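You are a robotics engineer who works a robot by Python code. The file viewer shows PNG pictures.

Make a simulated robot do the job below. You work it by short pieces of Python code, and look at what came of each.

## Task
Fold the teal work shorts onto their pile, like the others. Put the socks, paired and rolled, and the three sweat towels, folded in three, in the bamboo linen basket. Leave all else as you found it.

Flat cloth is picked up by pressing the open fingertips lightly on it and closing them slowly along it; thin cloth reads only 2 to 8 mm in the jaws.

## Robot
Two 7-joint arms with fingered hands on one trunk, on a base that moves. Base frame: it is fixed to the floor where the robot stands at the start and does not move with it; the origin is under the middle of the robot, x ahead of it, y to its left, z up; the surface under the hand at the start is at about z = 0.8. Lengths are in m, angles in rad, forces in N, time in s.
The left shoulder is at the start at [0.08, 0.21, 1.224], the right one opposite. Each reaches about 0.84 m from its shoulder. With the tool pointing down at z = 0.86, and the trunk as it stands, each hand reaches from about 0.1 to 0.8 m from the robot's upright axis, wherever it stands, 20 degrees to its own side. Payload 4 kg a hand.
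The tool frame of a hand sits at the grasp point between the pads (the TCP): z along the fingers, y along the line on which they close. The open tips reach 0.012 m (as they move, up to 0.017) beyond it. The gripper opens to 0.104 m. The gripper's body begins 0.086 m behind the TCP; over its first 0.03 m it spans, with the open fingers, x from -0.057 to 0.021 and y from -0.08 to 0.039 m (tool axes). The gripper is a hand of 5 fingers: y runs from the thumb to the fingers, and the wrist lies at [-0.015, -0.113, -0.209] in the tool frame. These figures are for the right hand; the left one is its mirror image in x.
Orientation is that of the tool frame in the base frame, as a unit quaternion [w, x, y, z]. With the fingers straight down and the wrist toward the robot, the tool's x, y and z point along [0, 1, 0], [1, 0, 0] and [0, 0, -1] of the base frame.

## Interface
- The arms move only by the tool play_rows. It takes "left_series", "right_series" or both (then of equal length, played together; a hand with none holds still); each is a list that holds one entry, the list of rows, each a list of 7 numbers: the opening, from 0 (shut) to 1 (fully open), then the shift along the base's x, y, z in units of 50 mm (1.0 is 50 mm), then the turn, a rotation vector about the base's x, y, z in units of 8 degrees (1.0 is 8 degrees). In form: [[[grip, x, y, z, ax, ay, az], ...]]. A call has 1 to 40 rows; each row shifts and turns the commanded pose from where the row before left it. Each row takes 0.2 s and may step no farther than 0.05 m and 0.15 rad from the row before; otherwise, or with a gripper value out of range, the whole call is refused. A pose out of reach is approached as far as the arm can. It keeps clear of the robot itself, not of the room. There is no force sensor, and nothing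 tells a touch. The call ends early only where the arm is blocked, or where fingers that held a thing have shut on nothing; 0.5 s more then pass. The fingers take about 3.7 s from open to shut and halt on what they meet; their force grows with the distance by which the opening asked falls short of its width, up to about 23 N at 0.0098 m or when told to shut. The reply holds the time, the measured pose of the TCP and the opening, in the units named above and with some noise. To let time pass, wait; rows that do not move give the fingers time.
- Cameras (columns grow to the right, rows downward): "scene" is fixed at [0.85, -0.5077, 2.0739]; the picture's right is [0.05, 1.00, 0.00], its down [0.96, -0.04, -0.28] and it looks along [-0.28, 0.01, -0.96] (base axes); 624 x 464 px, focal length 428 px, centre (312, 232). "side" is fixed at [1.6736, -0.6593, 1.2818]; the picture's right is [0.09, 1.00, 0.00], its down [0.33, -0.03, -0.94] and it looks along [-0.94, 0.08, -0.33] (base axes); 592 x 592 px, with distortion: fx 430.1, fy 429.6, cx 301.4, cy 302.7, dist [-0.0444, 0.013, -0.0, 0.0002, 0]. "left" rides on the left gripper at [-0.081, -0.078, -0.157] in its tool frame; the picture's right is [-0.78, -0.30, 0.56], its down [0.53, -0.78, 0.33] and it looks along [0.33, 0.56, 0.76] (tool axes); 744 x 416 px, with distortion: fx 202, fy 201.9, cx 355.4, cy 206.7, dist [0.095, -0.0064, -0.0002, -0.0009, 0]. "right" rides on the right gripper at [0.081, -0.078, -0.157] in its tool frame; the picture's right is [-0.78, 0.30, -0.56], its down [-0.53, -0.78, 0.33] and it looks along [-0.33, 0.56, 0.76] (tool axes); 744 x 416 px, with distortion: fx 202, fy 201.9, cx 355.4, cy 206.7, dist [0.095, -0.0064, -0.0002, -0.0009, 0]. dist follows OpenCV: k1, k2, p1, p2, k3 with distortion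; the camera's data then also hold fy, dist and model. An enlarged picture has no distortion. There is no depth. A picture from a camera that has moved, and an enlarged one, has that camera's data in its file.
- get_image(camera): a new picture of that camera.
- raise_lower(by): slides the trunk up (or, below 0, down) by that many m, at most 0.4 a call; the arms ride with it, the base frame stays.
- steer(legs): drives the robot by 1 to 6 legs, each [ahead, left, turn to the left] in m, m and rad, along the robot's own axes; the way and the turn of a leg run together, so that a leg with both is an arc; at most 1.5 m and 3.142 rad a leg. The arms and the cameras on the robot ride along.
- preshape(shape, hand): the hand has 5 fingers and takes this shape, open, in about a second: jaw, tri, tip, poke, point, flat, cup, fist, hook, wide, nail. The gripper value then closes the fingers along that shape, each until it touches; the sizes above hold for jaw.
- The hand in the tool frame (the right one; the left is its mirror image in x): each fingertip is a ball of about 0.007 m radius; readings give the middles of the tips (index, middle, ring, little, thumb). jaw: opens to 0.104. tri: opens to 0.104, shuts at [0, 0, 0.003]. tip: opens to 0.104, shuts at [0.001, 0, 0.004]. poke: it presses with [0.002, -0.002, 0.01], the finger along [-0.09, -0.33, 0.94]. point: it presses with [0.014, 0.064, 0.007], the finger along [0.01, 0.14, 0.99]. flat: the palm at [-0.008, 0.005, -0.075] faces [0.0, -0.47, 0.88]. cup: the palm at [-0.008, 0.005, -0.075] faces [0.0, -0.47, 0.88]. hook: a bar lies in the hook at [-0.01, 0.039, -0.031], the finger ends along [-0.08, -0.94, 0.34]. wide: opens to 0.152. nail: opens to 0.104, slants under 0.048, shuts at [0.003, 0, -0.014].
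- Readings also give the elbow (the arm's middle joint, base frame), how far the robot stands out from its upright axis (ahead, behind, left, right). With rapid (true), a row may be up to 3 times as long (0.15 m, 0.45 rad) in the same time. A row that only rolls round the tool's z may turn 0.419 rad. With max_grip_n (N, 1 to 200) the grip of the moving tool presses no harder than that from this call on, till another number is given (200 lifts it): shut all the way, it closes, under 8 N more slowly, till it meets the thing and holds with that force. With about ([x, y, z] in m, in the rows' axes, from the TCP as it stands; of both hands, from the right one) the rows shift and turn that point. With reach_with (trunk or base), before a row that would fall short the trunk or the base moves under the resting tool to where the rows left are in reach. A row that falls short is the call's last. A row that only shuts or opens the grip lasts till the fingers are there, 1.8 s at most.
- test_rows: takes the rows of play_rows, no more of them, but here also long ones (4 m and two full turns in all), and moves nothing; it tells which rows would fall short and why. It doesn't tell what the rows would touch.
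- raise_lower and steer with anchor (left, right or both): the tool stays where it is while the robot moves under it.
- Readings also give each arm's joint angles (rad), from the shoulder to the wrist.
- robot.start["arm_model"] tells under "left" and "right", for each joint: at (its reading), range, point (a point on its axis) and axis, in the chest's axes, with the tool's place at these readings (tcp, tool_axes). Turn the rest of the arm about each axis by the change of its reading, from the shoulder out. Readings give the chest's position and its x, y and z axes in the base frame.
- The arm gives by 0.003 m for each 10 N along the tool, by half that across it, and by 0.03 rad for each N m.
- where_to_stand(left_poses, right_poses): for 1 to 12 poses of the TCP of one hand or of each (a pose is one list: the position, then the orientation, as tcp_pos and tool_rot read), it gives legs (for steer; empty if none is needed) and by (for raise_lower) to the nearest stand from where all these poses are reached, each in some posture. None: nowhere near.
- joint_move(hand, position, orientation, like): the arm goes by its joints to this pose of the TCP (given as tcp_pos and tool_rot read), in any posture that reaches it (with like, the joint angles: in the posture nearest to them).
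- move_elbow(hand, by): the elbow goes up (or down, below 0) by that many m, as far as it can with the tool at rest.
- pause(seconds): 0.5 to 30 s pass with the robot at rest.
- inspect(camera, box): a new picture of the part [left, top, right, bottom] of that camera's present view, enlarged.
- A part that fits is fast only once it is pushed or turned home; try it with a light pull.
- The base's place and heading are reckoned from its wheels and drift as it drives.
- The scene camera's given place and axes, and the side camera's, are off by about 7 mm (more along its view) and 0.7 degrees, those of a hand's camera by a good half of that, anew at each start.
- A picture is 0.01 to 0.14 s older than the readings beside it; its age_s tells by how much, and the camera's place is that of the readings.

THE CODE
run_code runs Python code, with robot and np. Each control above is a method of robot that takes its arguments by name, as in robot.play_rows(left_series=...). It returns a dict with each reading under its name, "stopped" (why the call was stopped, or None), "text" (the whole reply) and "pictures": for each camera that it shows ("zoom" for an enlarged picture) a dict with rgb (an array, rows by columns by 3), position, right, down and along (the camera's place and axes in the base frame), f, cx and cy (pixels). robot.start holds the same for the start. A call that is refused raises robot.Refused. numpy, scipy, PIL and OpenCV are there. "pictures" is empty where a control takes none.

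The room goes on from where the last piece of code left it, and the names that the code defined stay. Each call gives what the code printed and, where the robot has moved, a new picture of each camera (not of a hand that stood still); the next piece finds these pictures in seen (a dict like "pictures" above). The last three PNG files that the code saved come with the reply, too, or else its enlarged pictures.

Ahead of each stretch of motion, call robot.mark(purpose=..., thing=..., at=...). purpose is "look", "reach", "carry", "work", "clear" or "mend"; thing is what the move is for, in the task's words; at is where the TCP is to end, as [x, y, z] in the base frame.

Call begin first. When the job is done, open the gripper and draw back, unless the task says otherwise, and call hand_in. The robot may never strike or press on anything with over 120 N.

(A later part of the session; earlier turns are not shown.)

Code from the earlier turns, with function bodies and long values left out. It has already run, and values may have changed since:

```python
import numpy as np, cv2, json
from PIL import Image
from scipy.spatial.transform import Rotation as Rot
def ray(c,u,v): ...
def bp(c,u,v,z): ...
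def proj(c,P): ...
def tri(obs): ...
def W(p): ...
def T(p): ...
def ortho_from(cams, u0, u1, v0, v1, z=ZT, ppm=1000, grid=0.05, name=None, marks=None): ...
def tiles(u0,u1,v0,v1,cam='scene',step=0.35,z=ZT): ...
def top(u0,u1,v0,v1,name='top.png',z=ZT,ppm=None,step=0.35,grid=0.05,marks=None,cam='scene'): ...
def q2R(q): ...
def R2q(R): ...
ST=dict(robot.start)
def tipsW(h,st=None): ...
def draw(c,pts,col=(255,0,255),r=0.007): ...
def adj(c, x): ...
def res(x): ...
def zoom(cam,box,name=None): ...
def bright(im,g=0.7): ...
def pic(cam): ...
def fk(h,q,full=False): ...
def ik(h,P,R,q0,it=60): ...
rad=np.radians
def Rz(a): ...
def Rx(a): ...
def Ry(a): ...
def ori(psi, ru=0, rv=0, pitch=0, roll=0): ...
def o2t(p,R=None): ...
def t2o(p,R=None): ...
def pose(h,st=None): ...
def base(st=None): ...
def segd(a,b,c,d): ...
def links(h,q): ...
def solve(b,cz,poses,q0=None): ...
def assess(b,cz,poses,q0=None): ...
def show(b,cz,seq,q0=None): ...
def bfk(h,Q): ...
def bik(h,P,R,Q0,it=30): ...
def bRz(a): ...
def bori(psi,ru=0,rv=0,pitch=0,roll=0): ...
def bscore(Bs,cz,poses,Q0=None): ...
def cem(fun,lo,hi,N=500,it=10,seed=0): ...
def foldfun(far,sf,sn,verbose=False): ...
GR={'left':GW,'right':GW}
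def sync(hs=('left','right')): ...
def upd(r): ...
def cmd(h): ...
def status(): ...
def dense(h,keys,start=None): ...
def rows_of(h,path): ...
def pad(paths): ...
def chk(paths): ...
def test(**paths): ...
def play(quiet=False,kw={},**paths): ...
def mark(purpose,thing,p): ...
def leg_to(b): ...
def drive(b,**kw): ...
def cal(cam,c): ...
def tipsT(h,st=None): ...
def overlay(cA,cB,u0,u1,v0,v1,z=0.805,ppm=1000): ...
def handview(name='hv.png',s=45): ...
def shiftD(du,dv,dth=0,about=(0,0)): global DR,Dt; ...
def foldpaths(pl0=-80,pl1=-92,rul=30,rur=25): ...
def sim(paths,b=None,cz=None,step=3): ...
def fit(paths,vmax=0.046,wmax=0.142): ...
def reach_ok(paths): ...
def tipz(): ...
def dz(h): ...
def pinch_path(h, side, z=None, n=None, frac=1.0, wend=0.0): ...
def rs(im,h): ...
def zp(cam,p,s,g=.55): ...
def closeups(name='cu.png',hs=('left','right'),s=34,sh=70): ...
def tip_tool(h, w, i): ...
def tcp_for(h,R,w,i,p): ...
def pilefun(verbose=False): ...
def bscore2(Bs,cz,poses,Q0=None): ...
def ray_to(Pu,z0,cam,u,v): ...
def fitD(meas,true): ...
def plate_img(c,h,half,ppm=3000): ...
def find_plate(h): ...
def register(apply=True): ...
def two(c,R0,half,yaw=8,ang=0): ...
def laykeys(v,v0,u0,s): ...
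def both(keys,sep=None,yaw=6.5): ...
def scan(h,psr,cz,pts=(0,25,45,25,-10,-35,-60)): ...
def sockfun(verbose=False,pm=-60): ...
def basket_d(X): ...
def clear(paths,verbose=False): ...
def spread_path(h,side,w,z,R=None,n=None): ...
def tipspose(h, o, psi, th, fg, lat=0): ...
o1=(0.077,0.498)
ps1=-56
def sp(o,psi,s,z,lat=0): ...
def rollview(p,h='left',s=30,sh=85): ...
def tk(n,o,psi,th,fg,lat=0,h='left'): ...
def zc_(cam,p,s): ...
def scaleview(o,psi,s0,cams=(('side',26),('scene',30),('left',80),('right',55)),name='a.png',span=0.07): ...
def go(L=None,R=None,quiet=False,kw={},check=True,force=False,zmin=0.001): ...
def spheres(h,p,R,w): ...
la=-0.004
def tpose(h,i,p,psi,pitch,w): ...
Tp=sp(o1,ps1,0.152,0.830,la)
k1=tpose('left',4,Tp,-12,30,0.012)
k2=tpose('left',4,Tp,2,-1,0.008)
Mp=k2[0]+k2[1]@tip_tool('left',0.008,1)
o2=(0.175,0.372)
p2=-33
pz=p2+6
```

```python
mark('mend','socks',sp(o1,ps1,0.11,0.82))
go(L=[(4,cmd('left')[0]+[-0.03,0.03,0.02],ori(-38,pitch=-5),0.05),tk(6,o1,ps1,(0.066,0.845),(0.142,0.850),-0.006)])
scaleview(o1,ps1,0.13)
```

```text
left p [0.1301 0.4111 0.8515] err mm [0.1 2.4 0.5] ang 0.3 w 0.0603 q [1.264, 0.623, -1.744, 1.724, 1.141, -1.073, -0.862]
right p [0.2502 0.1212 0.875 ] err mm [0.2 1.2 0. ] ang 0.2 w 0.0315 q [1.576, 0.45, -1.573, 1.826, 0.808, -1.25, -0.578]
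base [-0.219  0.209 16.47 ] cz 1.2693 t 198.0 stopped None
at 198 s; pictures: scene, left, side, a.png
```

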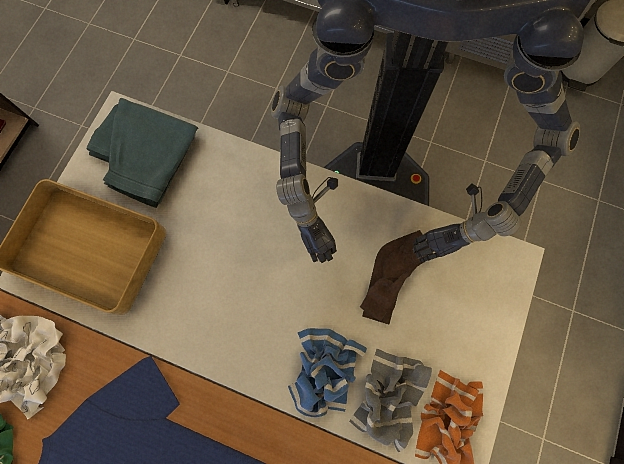

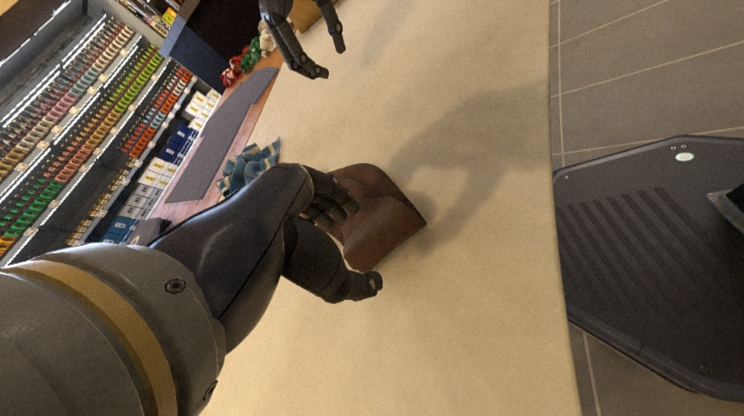

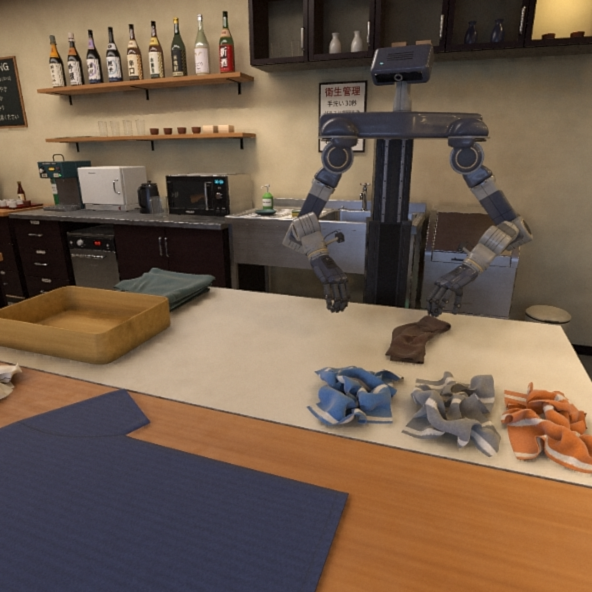

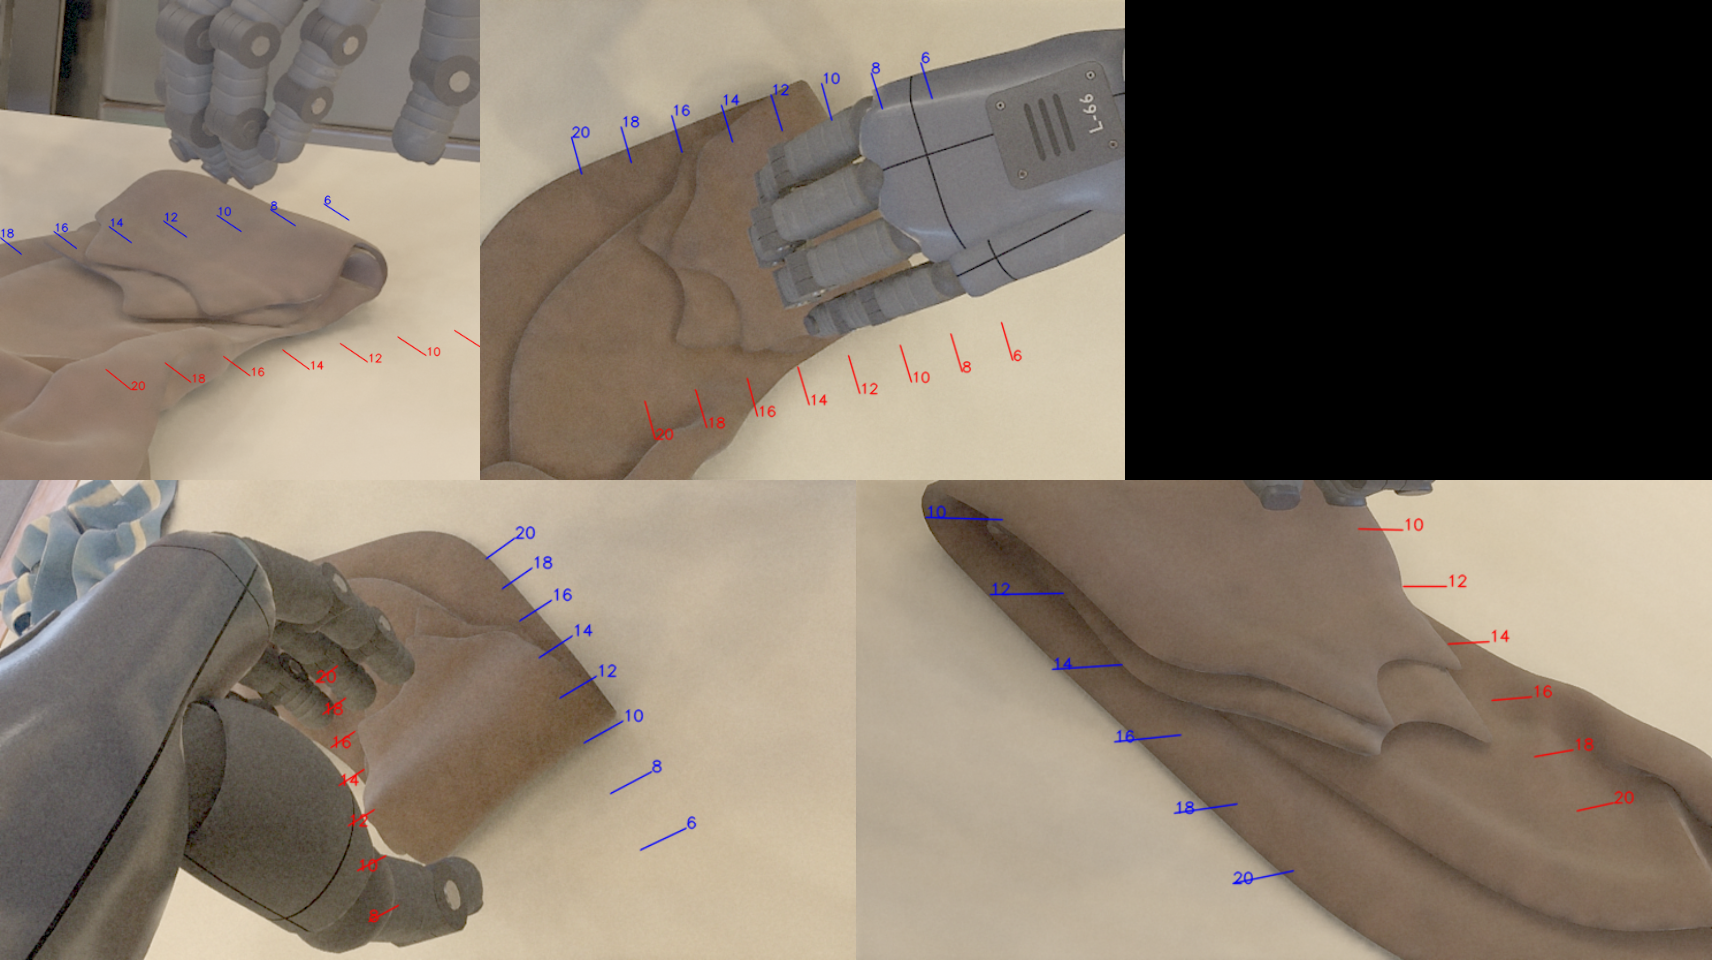

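```python
status()
import inspect as _i
top(0.0,0.72,0.0,0.75,'t.png')
scaleview(o1,ps1,0.13,name='sv.png')
```

```text
left p [0.1301 0.4111 0.8515] err mm [0.1 2.4 0.5] ang 0.3 w 0.0603 q [1.264, 0.623, -1.744, 1.724, 1.141, -1.073, -0.862]
right p [0.2502 0.1212 0.875 ] err mm [0.2 1.2 0. ] ang 0.2 w 0.0315 q [1.576, 0.45, -1.573, 1.826, 0.808, -1.25, -0.578]
base [-0.219  0.209 16.47 ] cz 1.2693 t 198.0 stopped None
at 198 s; pictures: t.png, sv.png
```

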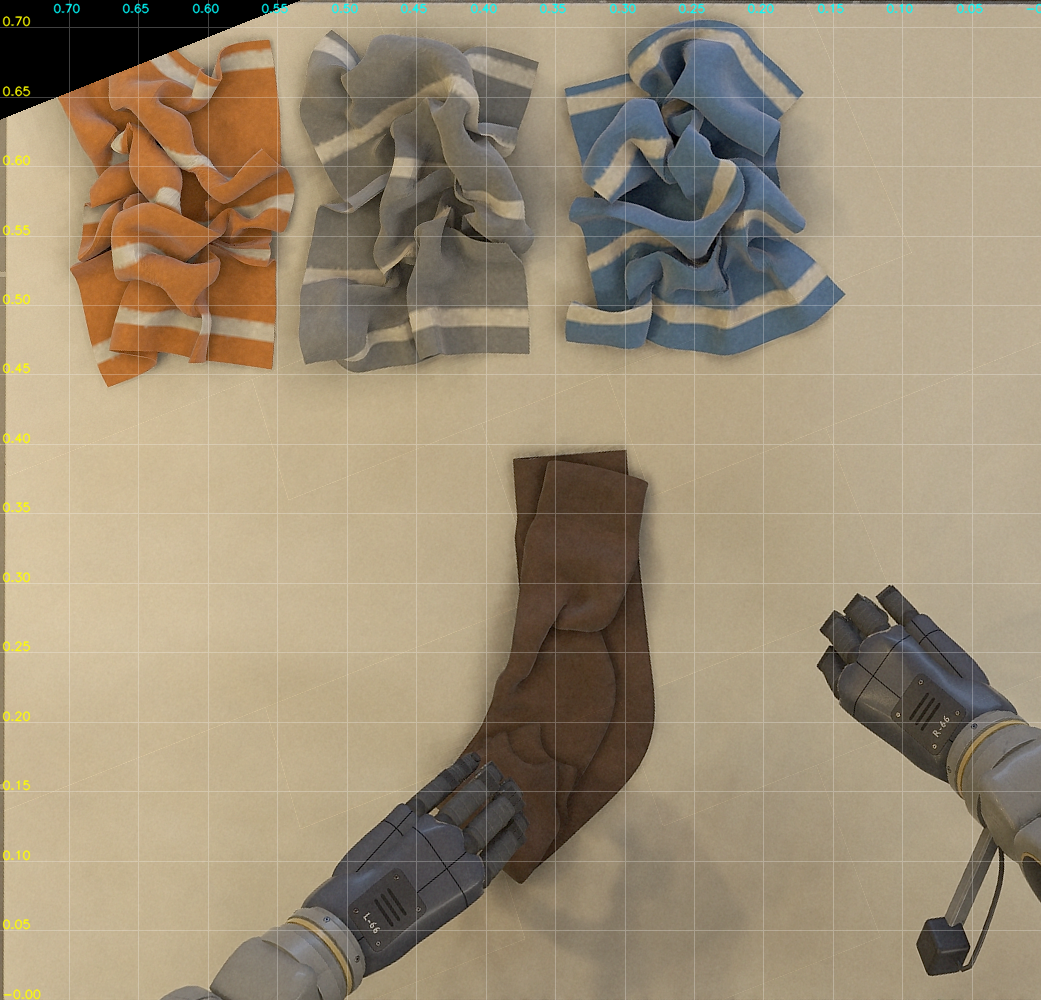

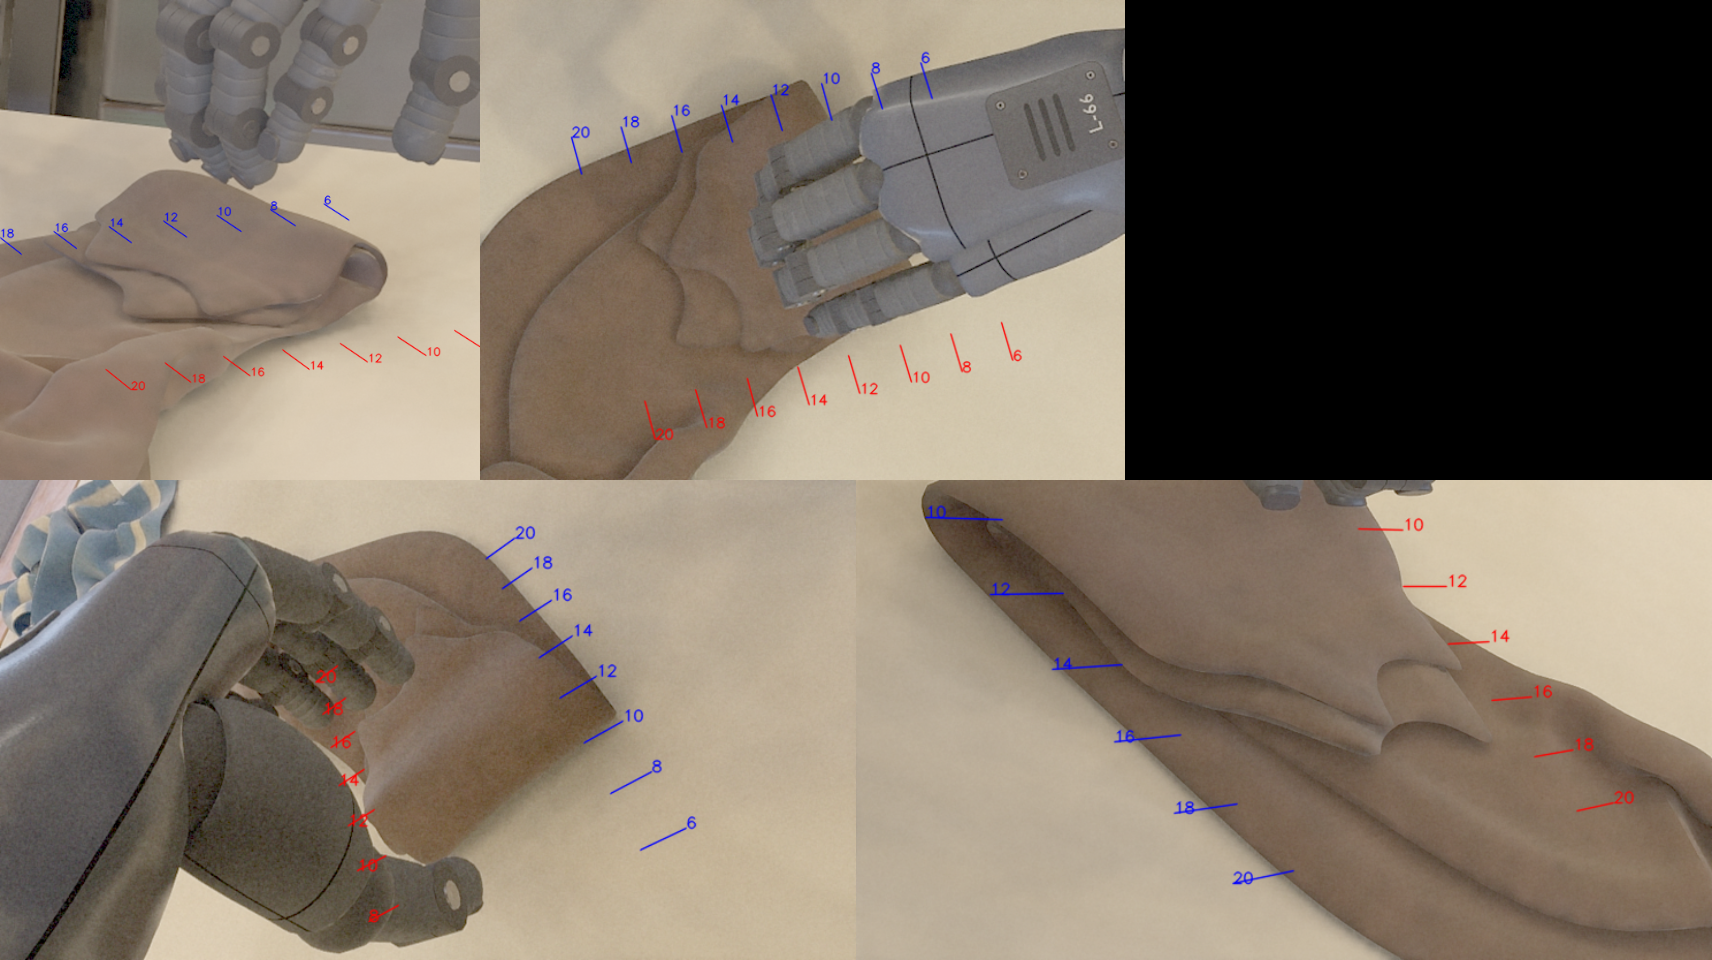

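```python
lat=-0.017
mark('work','socks',sp(o1,ps1,0.14,0.822,lat))
K=[tk(3,o1,ps1,(0.074,0.822),(0.153,0.826),lat),
   tk(2,o1,ps1,(0.076,0.8092),(0.153,0.815),lat),
   tk(3,o1,ps1,(0.096,0.8088),(0.153,0.815),lat),
   tk(2,o1,ps1,(0.105,0.819),(0.153,0.815),lat),
   tk(2,o1,ps1,(0.116,0.832),(0.153,0.815),lat),
   tk(2,o1,ps1,(0.123,0.829),(0.153,0.8155),lat)]
r=go(L=K,zmin=-0.002)
print(np.round(tipsT('left'),4))
scaleview(o1,ps1,0.15,name='sv.png')
```

```text
left p [0.1411 0.3746 0.8255] err mm [0.3 1.6 0. ] ang 0.4 w 0.0195 q [0.588, 0.714, -1.525, 1.557, 0.799, -1.347, -0.333]
right p [0.2505 0.1209 0.8747] err mm [ 0.5  0.9 -0.3] ang 0.3 w 0.0315 q [1.58, 0.45, -1.574, 1.827, 0.808, -1.25, -0.578]
base [-0.219  0.209 16.585] cz 1.2693 t 201.5 stopped None
[[0.1431 0.3619 0.8177]
 [0.1575 0.3694 0.8161]
 [0.1714 0.3801 0.8208]
 [0.1875 0.3829 0.8308]
 [0.1347 0.3813 0.8276]]
at 202 s; pictures: scene, left, side, sv.png
```

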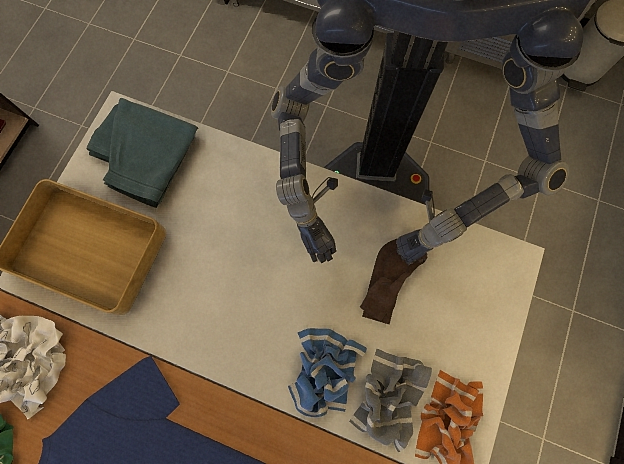

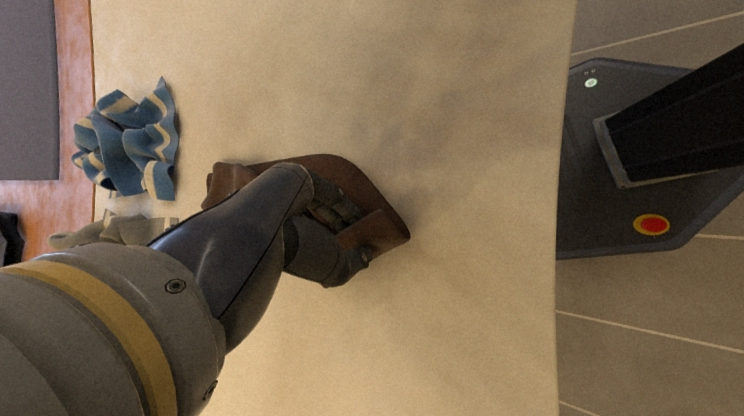

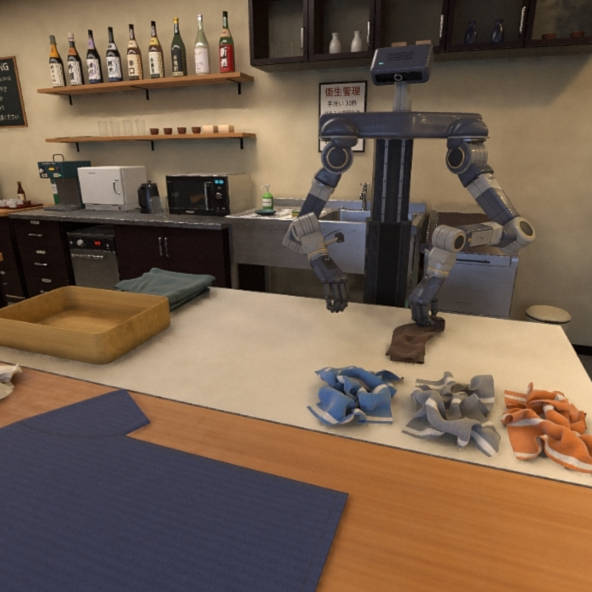

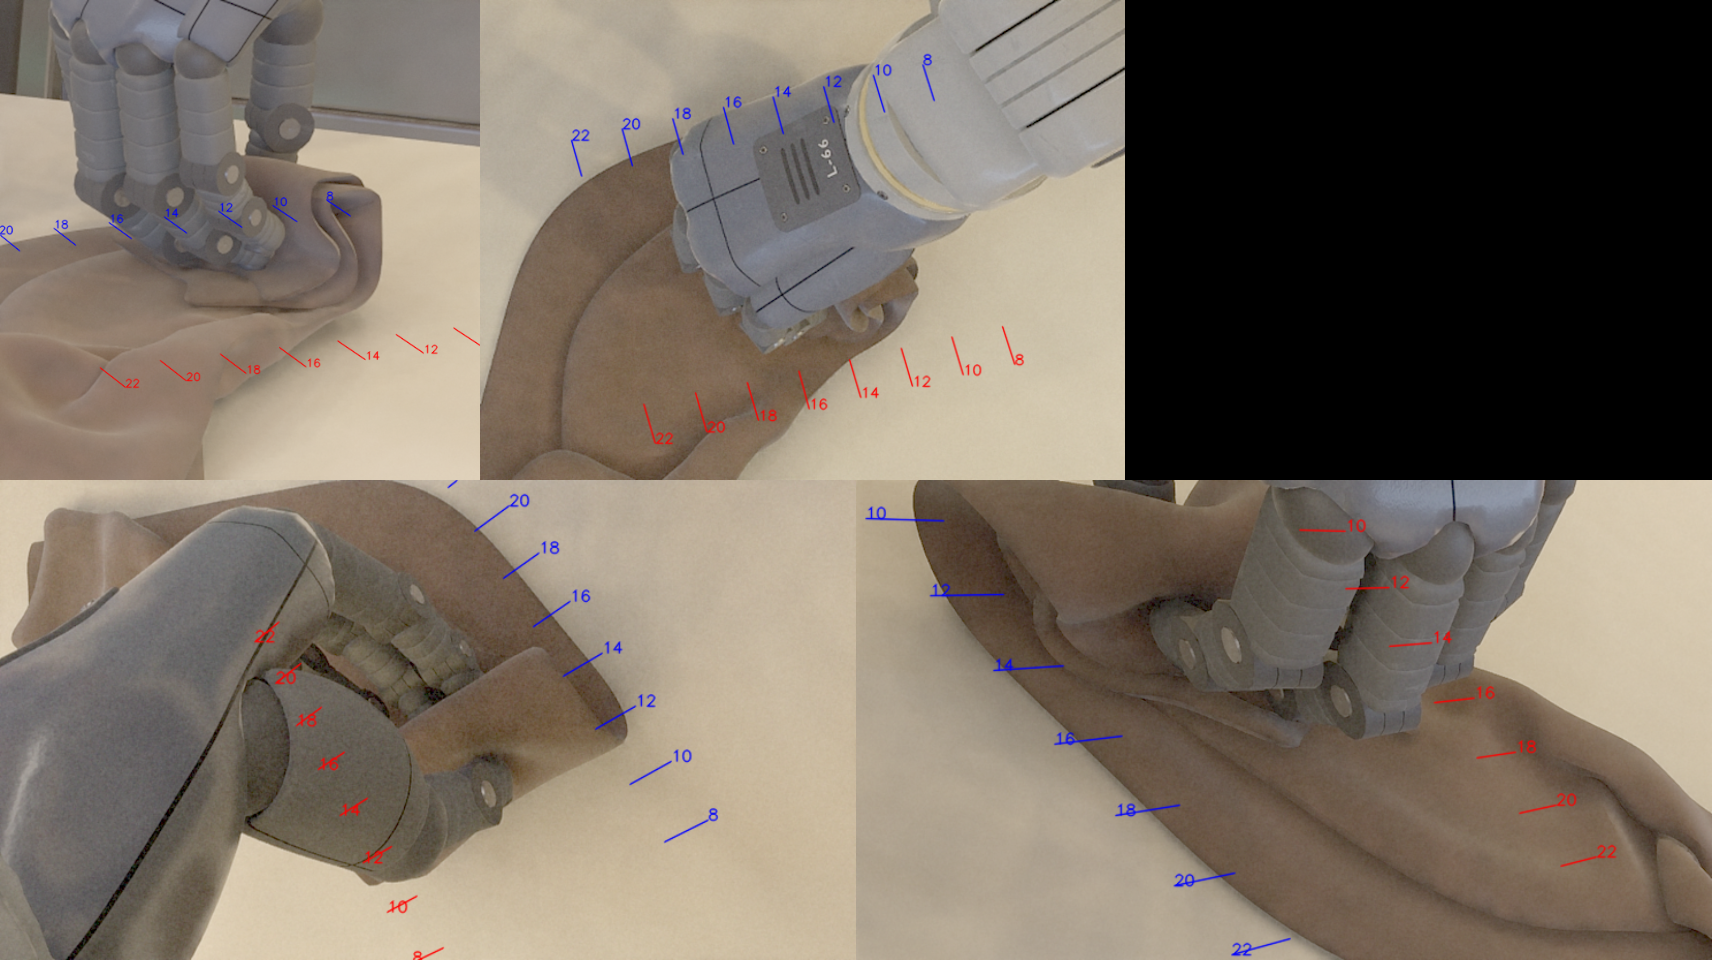

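```python
K=[tk(2,o1,ps1,(0.133,0.837),(0.162,0.820),lat),
   tk(3,o1,ps1,(0.149,0.839),(0.192,0.822),lat),
   tk(2,o1,ps1,(0.161,0.831),(0.212,0.829),lat)]
r=go(L=K,zmin=-0.002)
print(np.round(tipsT('left'),4))
scaleview(o1,ps1,0.17,name='sv.png')
```

```text
left p [0.1679 0.3356 0.834 ] err mm [0.7 1.7 0.5] ang 0.2 w 0.0365 q [0.78, 0.571, -1.534, 1.595, 0.894, -1.061, -0.571]
right p [0.2502 0.121  0.8748] err mm [ 0.2  1.  -0.2] ang 0.3 w 0.0315 q [1.578, 0.45, -1.574, 1.827, 0.808, -1.25, -0.578]
base [-0.219  0.209 16.47 ] cz 1.2694 t 204.4 stopped None
[[0.1768 0.3114 0.8303]
 [0.1909 0.3209 0.8298]
 [0.2054 0.3295 0.8327]
 [0.2188 0.3356 0.8461]
 [0.1529 0.3591 0.8313]]
at 206 s; pictures: scene, left, side, sv.png
```

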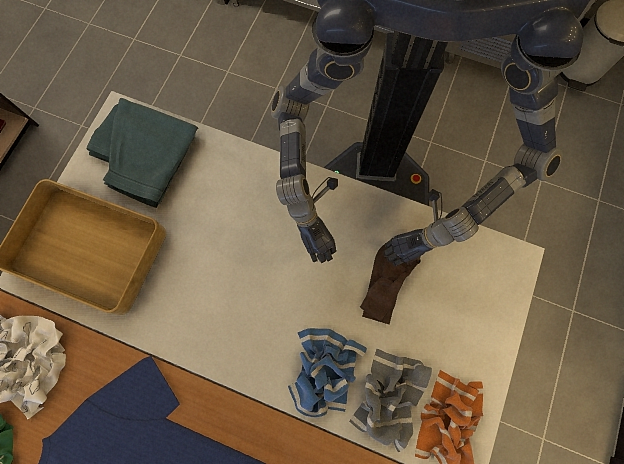

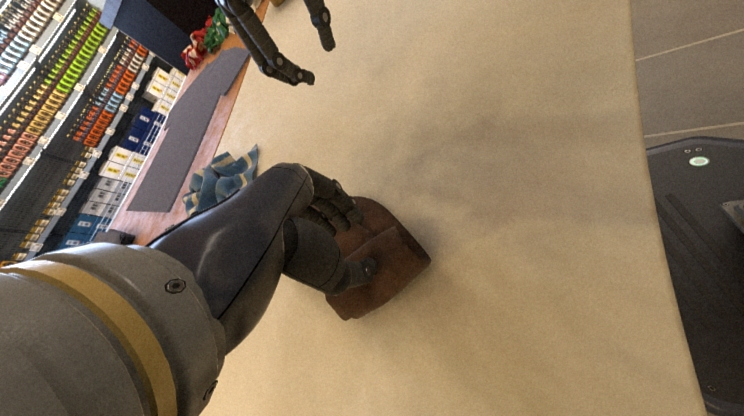

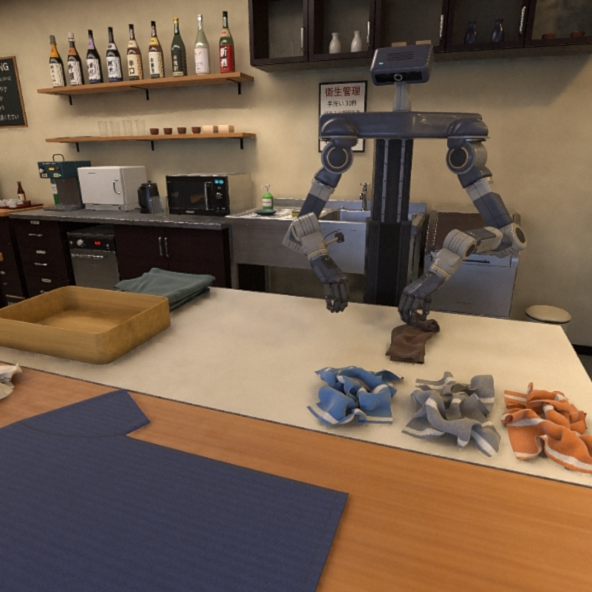

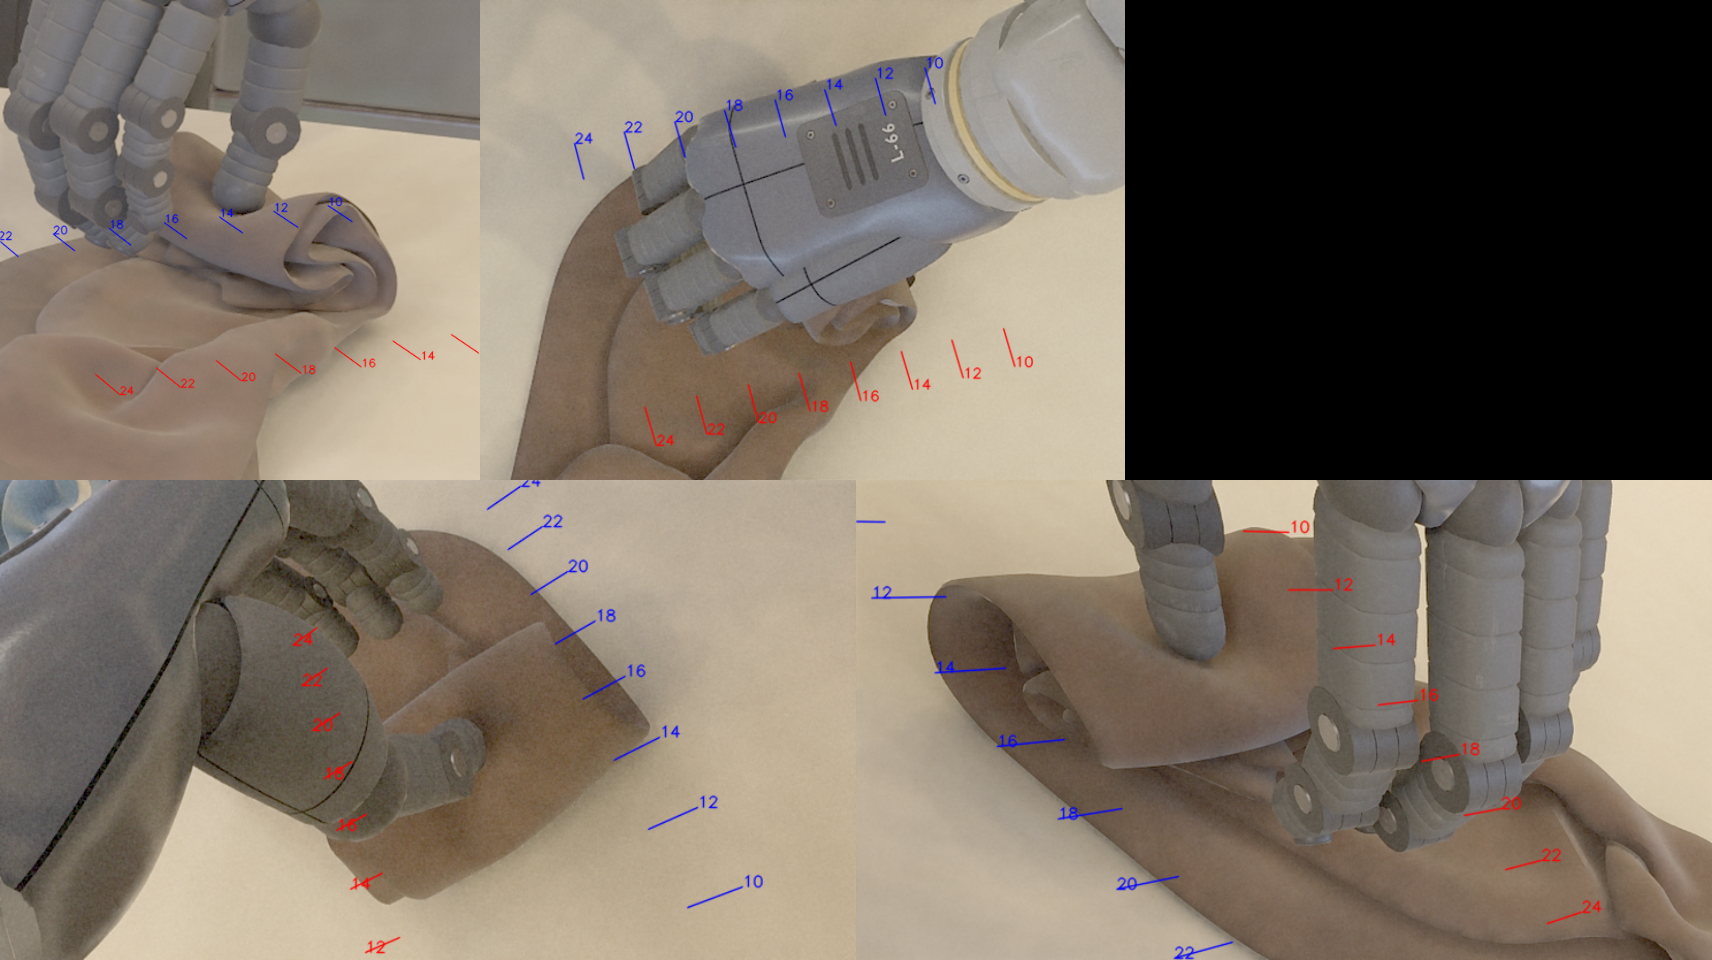

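```python
def sl(p,o=None,psi=None):
    o=o1 if o is None else o;psi=ps1 if psi is None else psi
    d=np.array([np.cos(rad(psi)),np.sin(rad(psi))]);n=np.array([-d[1],d[0]]);q=np.array(p[:2])-o
    return np.round([q@d,q@n,p[2]],4)
cS=zc_('side',sp(o1,ps1,0.16,0.82),22);cC=zc_('scene',sp(o1,ps1,0.16,0.82),24);cL=zc_('left',sp(o1,ps1,0.16,0.82),80);cR=zc_('right',sp(o1,ps1,0.16,0.82),45)
for n,c in zip('SCLR',(cS,cC,cL,cR)): print(n,c['rgb'].shape)
Image.fromarray(np.hstack([bright(cS['rgb'],.45),np.pad(bright(cC['rgb'],.45),((0,max(0,cS['rgb'].shape[0]-cC['rgb'].shape[0])),(0,0),(0,0)))[:cS['rgb'].shape[0]]])).save('a.png')
Image.fromarray(np.hstack([bright(cL['rgb'],.45),bright(cR['rgb'],.45)])).save('b.png')
```

```text
S (592, 592, 3)
C (464, 624, 3)
L (417, 744, 3)
R (417, 744, 3)
at 206 s; pictures: a.png, b.png
```

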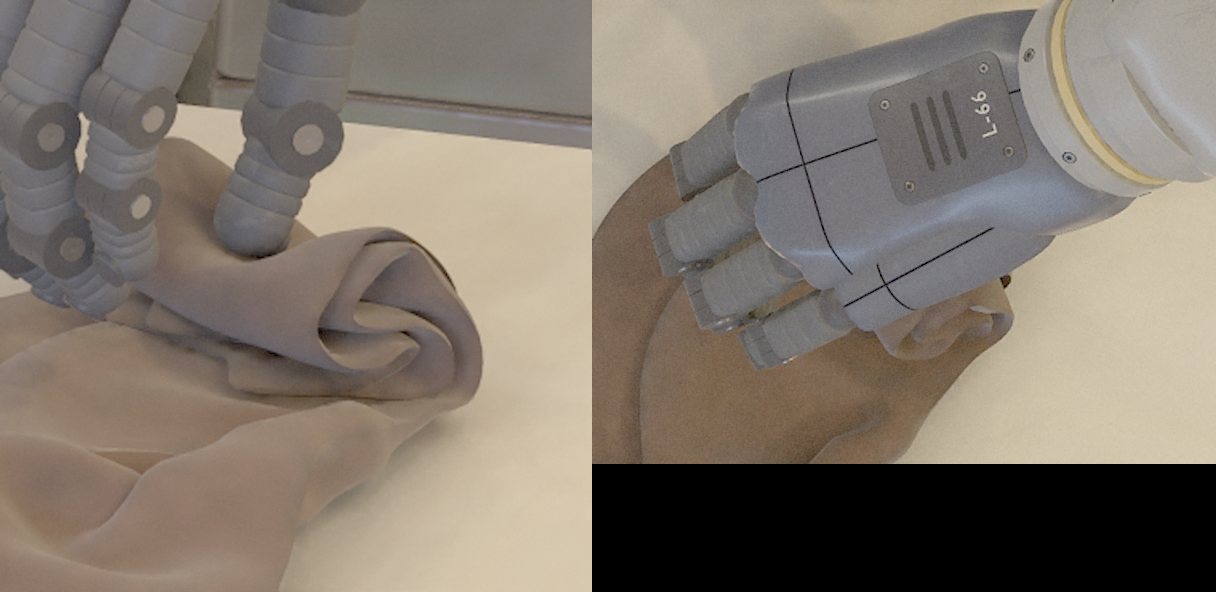

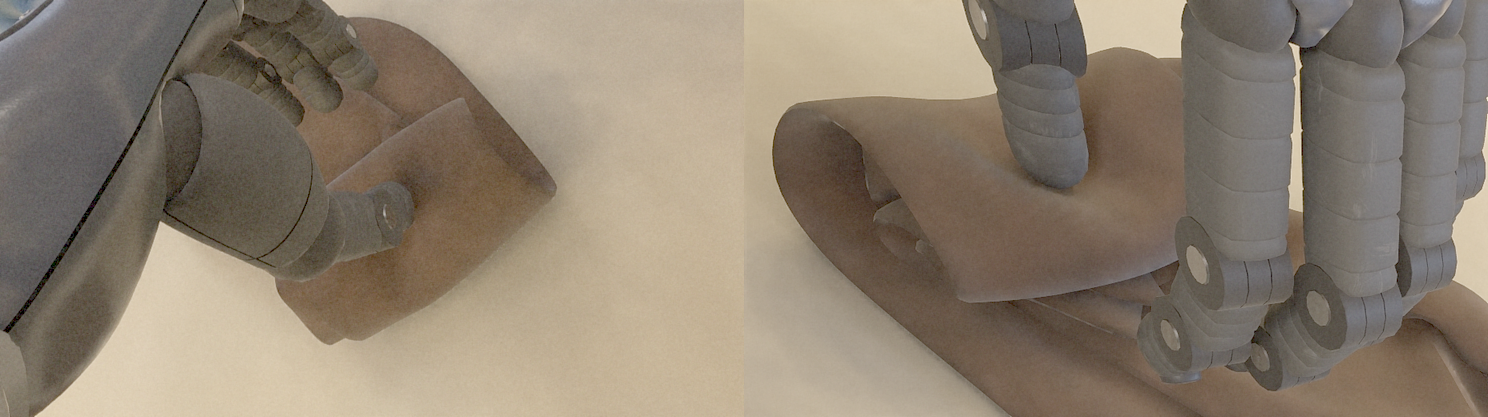

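```python
def tr(*obs):
    p,e=tri(obs);p=T(p);return np.round(p,4),sl(p),e
print('front outer',tr((cL,463,99),(cR,962-744,300)))
print('rear outer',tr((cL,555,187),(cR,775-744,150)))
print('front inner',tr((cS,320,330),(cC,893-592,350)))
print('rear inner',tr((cS,482,365),(cC,1012-592,320),(cL,330,343)))
print('thumb',tr((cS,252,228),(cR,1053-744,160),(cL,392,205)), sl(tipsT('left')[4]))
```

```text
front outer (array([0.1383, 0.3203, 0.8176]), array([ 0.1816, -0.0485,  0.8176]), [0.0009, 0.0009])
rear outer (array([0.1062, 0.3464, 0.8162]), array([ 0.142 , -0.0606,  0.8162]), [0.0003, 0.0003])
front inner (array([0.2067, 0.3729, 0.8282]), array([0.1763, 0.0376, 0.8282]), [0.0005, 0.0005])
rear inner (array([0.1797, 0.4076, 0.8145]), array([0.1323, 0.0346, 0.8145]), [0.0018, 0.002, 0.0038])
thumb (array([0.1546, 0.3578, 0.829 ]), array([ 0.1596, -0.014 ,  0.829 ]), [0.0025, 0.0005, 0.0027]) [ 0.1576 -0.0148  0.8313]
at 206 s; pictures: none, as the robot has not moved
```

```python
pc,Rc=cmd('left');pt=pc+Rc@tip_tool('left',GR['left'],4);pt[2]=0.830
K=[(3,*tpose('left',4,pt,-42,28,0.030)),(3,*tpose('left',4,pt,-18,27,0.010)),(3,*tpose('left',4,pt,-12,-3,0.006))]
p,R,w=K[-1][1:];pm=p+R@tip_tool('left',w,1);print(sl(pm));pm[2]=0.8272
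K+=[(3,*tpose('left',1,pm,-20,-25,0.016)),(2,*tpose('left',1,pm,-30,-16,0.034)),(2,*tpose('left',1,pm,-33,4,0.040)),(2,*tpose('left',1,pm,-33,18.5,0.041))]
for k in K: print(sl(k[1]+k[2]@tip_tool('left',k[3],4)),sl(k[1]+k[2]@tip_tool('left',k[3],1)))
r=go(L=K,zmin=-0.002)
print([sl(x) for x in tipsT('left')])
scaleview(o1,ps1,0.17,name='sv.png')
```

```text
[0.1681 0.0054 0.8276]
[ 0.1607 -0.017   0.83  ] [0.1972 0.0034 0.85  ]
[ 0.1607 -0.017   0.83  ] [0.1719 0.0057 0.8402]
[ 0.1607 -0.017   0.83  ] [0.1681 0.0054 0.8276]
[ 0.1523 -0.0197  0.8415] [0.1681 0.0054 0.8272]
[ 0.1309 -0.0249  0.842 ] [0.1681 0.0054 0.8272]
[ 0.1218 -0.0262  0.8247] [0.1681 0.0054 0.8272]
[ 0.1231 -0.0256  0.8107] [0.1681 0.0054 0.8272]
left p [0.1469 0.3691 0.8223] err mm [ 0.6  1.6 -0.2] ang 0.2 w 0.0406 q [1.223, -0.461, -0.864, 1.738, 0.63, -1.211, -1.485]
right p [0.2505 0.1205 0.8746] err mm [ 0.5  0.5 -0.4] ang 0.3 w 0.0315 q [1.576, 0.45, -1.573, 1.824, 0.808, -1.248, -0.579]
base [-0.219  0.209 16.585] cz 1.2698 t 211.5 stopped None
[array([ 0.1739, -0.0084,  0.8269]), array([0.1667, 0.0052, 0.8268]), array([0.1597, 0.0222, 0.831 ]), array([0.152 , 0.0348, 0.8432]), array([ 0.1224, -0.0242,  0.8106])]
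at 212 s; pictures: scene, left, side, sv.png
```

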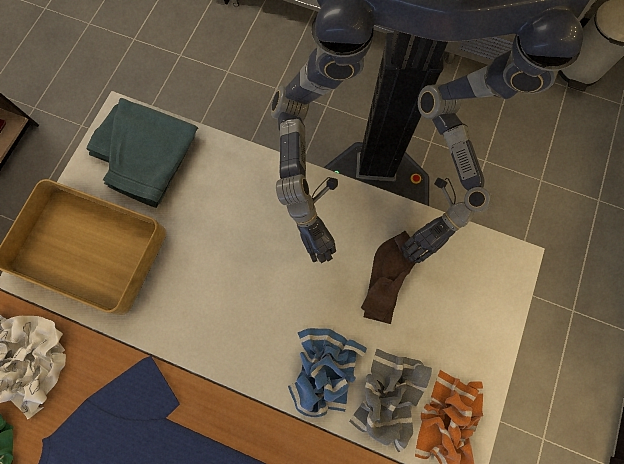

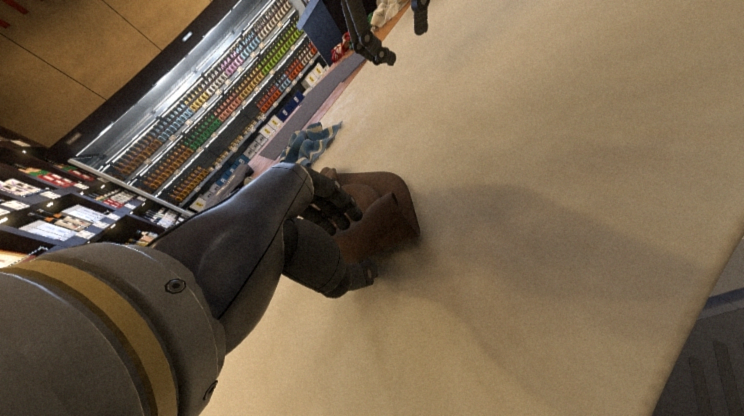

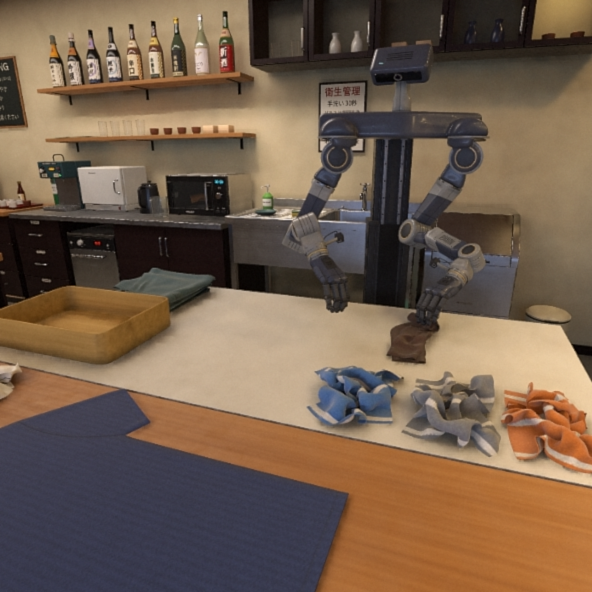

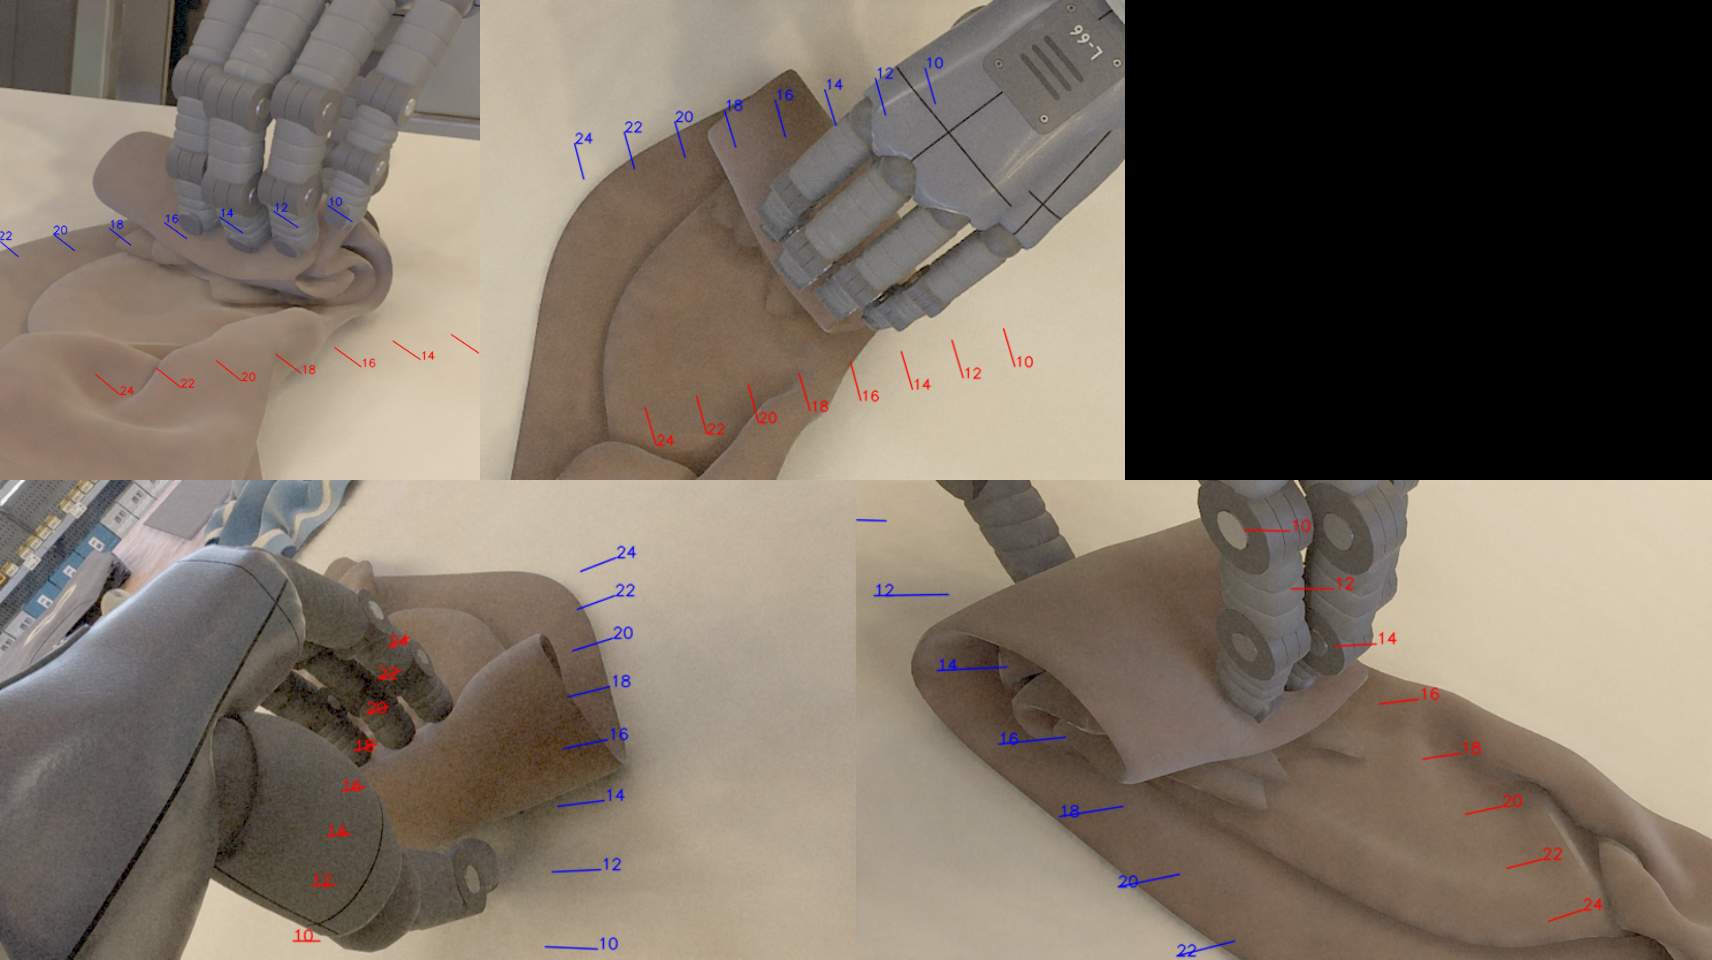

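```python
def frame_from_fingers(psi):
    pc,Rc=cmd('left');w=GR['left'];f=pc+Rc@(tip_tool('left',w,1)*[0,1,1]);return f[:2].copy()
o2=frame_from_fingers(-33);ps2=-33;print(o2)
K=[tk(3,o2,ps2,(-0.033,0.8090),(0,0.8272)),
   tk(2,o2,ps2,(-0.026,0.818),(0.007,0.8265)),
   tk(3,o2,ps2,(-0.014,0.831),(0.019,0.823)),
   tk(3,o2,ps2,(0.000,0.840),(0.032,0.8185))]
mark('work','socks',K[-1][1])
r=go(L=K,zmin=-0.002)
print([sl(x,o2,ps2) for x in tipsT('left')])
scaleview(o2,ps2,0.02,name='sv.png')
```

```text
[0.1695 0.3525]
left hand would fall short: row 12 (row 12: joint 1 at its end (1 is at the shoulder); short by 0.005 m and 0.105 rad; another posture of the arm reaches the last pose; with reach_with the robot looks for a place from which the rows are in reach)
left fingertips at the last pose, as now bent (base frame): [[0.576, -0.246, 0.814], [0.59, -0.236, 0.814], [0.606, -0.23, 0.817], [0.622, -0.229, 0.826], [0.556, -0.203, 0.844]]
Traceback (most recent call last):
  File "code81", line 9, in <module>
    r=go(L=K,zmin=-0.002)
  File "code65", line 8, in go
    if check and not reach_ok(paths): raise RuntimeError('out of reach; nothing moved')
                                      ^^^^^^^^^^^^^^^^^^^^^^^^^^^^^^^^^^^^^^^^^^^^^^^^^
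RuntimeError: out of reach; nothing moved
at 212 s; pictures: scene, side
```

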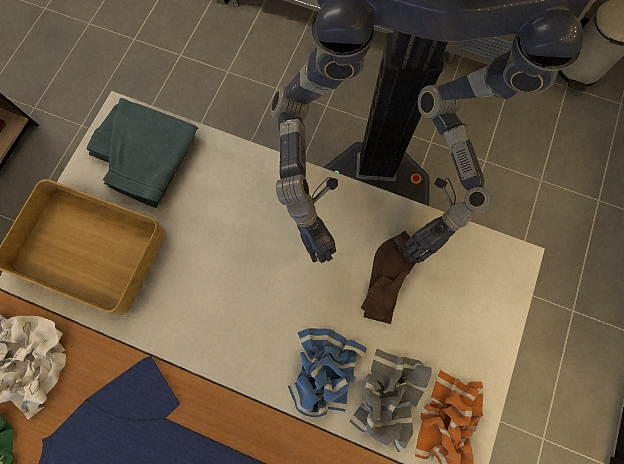

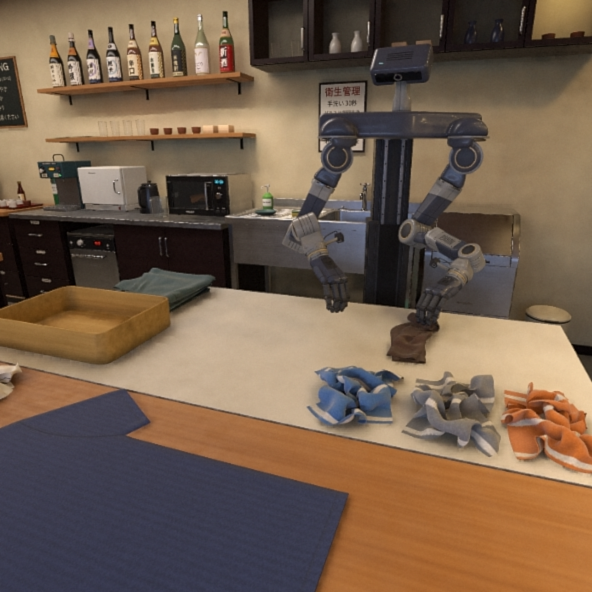

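```python
def selfmotion(h,q,sign,n=40,step=0.06):
    q=np.array(q,float);P,R=fk(h,q);out=[];prev=None
    for i in range(n):
        p,r,pts,axs=fk(h,q,True);J=np.vstack([np.cross(axs,p-pts).T,0.25*axs.T]);v=np.linalg.svd(J)[2][-1]
        if prev is None: v=v*np.sign(v[1])*sign
        elif v@prev<0:v=-v
        prev=v;q=q+step*v
        for k in range(3):
            p,r,pts,axs=fk(h,q,True);J=np.vstack([np.cross(axs,p-pts).T,0.25*axs.T]);e=np.r_[P-p,0.25*Rot.from_matrix(R@r.T).as_rotvec()];q=q+np.linalg.pinv(J)@e
        out.append((q.copy(),fk(h,q,True)[2][3]))
    return out
q=ST['left_joint angles'];print(q,fk('left',q,True)[2][3])
for q_,e in selfmotion('left',q,1,40)[::3]: print(np.round(q_,2),np.round(e,3))
print(robot.test_rows(left_series=[rows_of('left',fit({'left':dense('left',K[:3])})['left'])[0]])['text'][:600])
```

```text
[1.223, -0.461, -0.864, 1.738, 0.63, -1.211, -1.485] [ 0.0146  0.0801 -0.2629]
[ 1.18 -0.44 -0.85  1.74  0.65 -1.19 -1.46] [ 0.011  0.088 -0.266]
[ 1.05 -0.38 -0.79  1.74  0.69 -1.15 -1.39] [ 0.004  0.11  -0.273]
[ 0.91 -0.34 -0.72  1.74  0.72 -1.1  -1.34] [-0.002  0.13  -0.278]
[ 0.77 -0.3  -0.64  1.74  0.74 -1.07 -1.29] [-0.005  0.147 -0.282]
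[ 0.63 -0.27 -0.54  1.74  0.76 -1.03 -1.25] [-0.007  0.162 -0.284]
[ 0.49 -0.25 -0.44  1.74  0.78 -1.   -1.21] [-0.008  0.175 -0.286]
[ 0.35 -0.24 -0.34  1.74  0.79 -0.98 -1.18] [-0.008  0.187 -0.287]
[ 0.21 -0.23 -0.23  1.74  0.81 -0.95 -1.16] [-0.008  0.197 -0.288]
[ 0.07 -0.23 -0.12  1.74  0.82 -0.93 -1.13] [-0.008  0.207 -0.288]
[-0.07 -0.22 -0.01  1.74  0.83 -0.91 -1.1 ] [-0.007  0.217 -0.288]
[-0.2  -0.22  0.1   1.74  0.84 -0.88 -1.07] [-0.006  0.227 -0.288]
[-0.34 -0.23  0.2   1.74  0.85 -0.86 -1.05] [-0.005  0.237 -0.288]
[-0.48 -0.24  0.31  1.74  0.85 -0.84 -1.02] [-0.003  0.247 -0.287]
[-0.62 -0.25  0.42  1.74  0.86 -0.81 -0.99] [-0.001  0.258 -0.286]
every row is in reach
left fingertips at the last pose, as now bent (base frame): [[0.571, -0.238, 0.821], [0.585, -0.228, 0.821], [0.6, -0.221, 0.824], [0.614, -0.217, 0.836], [0.547, -0.189, 0.833]]
at 212 s; pictures: scene, side
```

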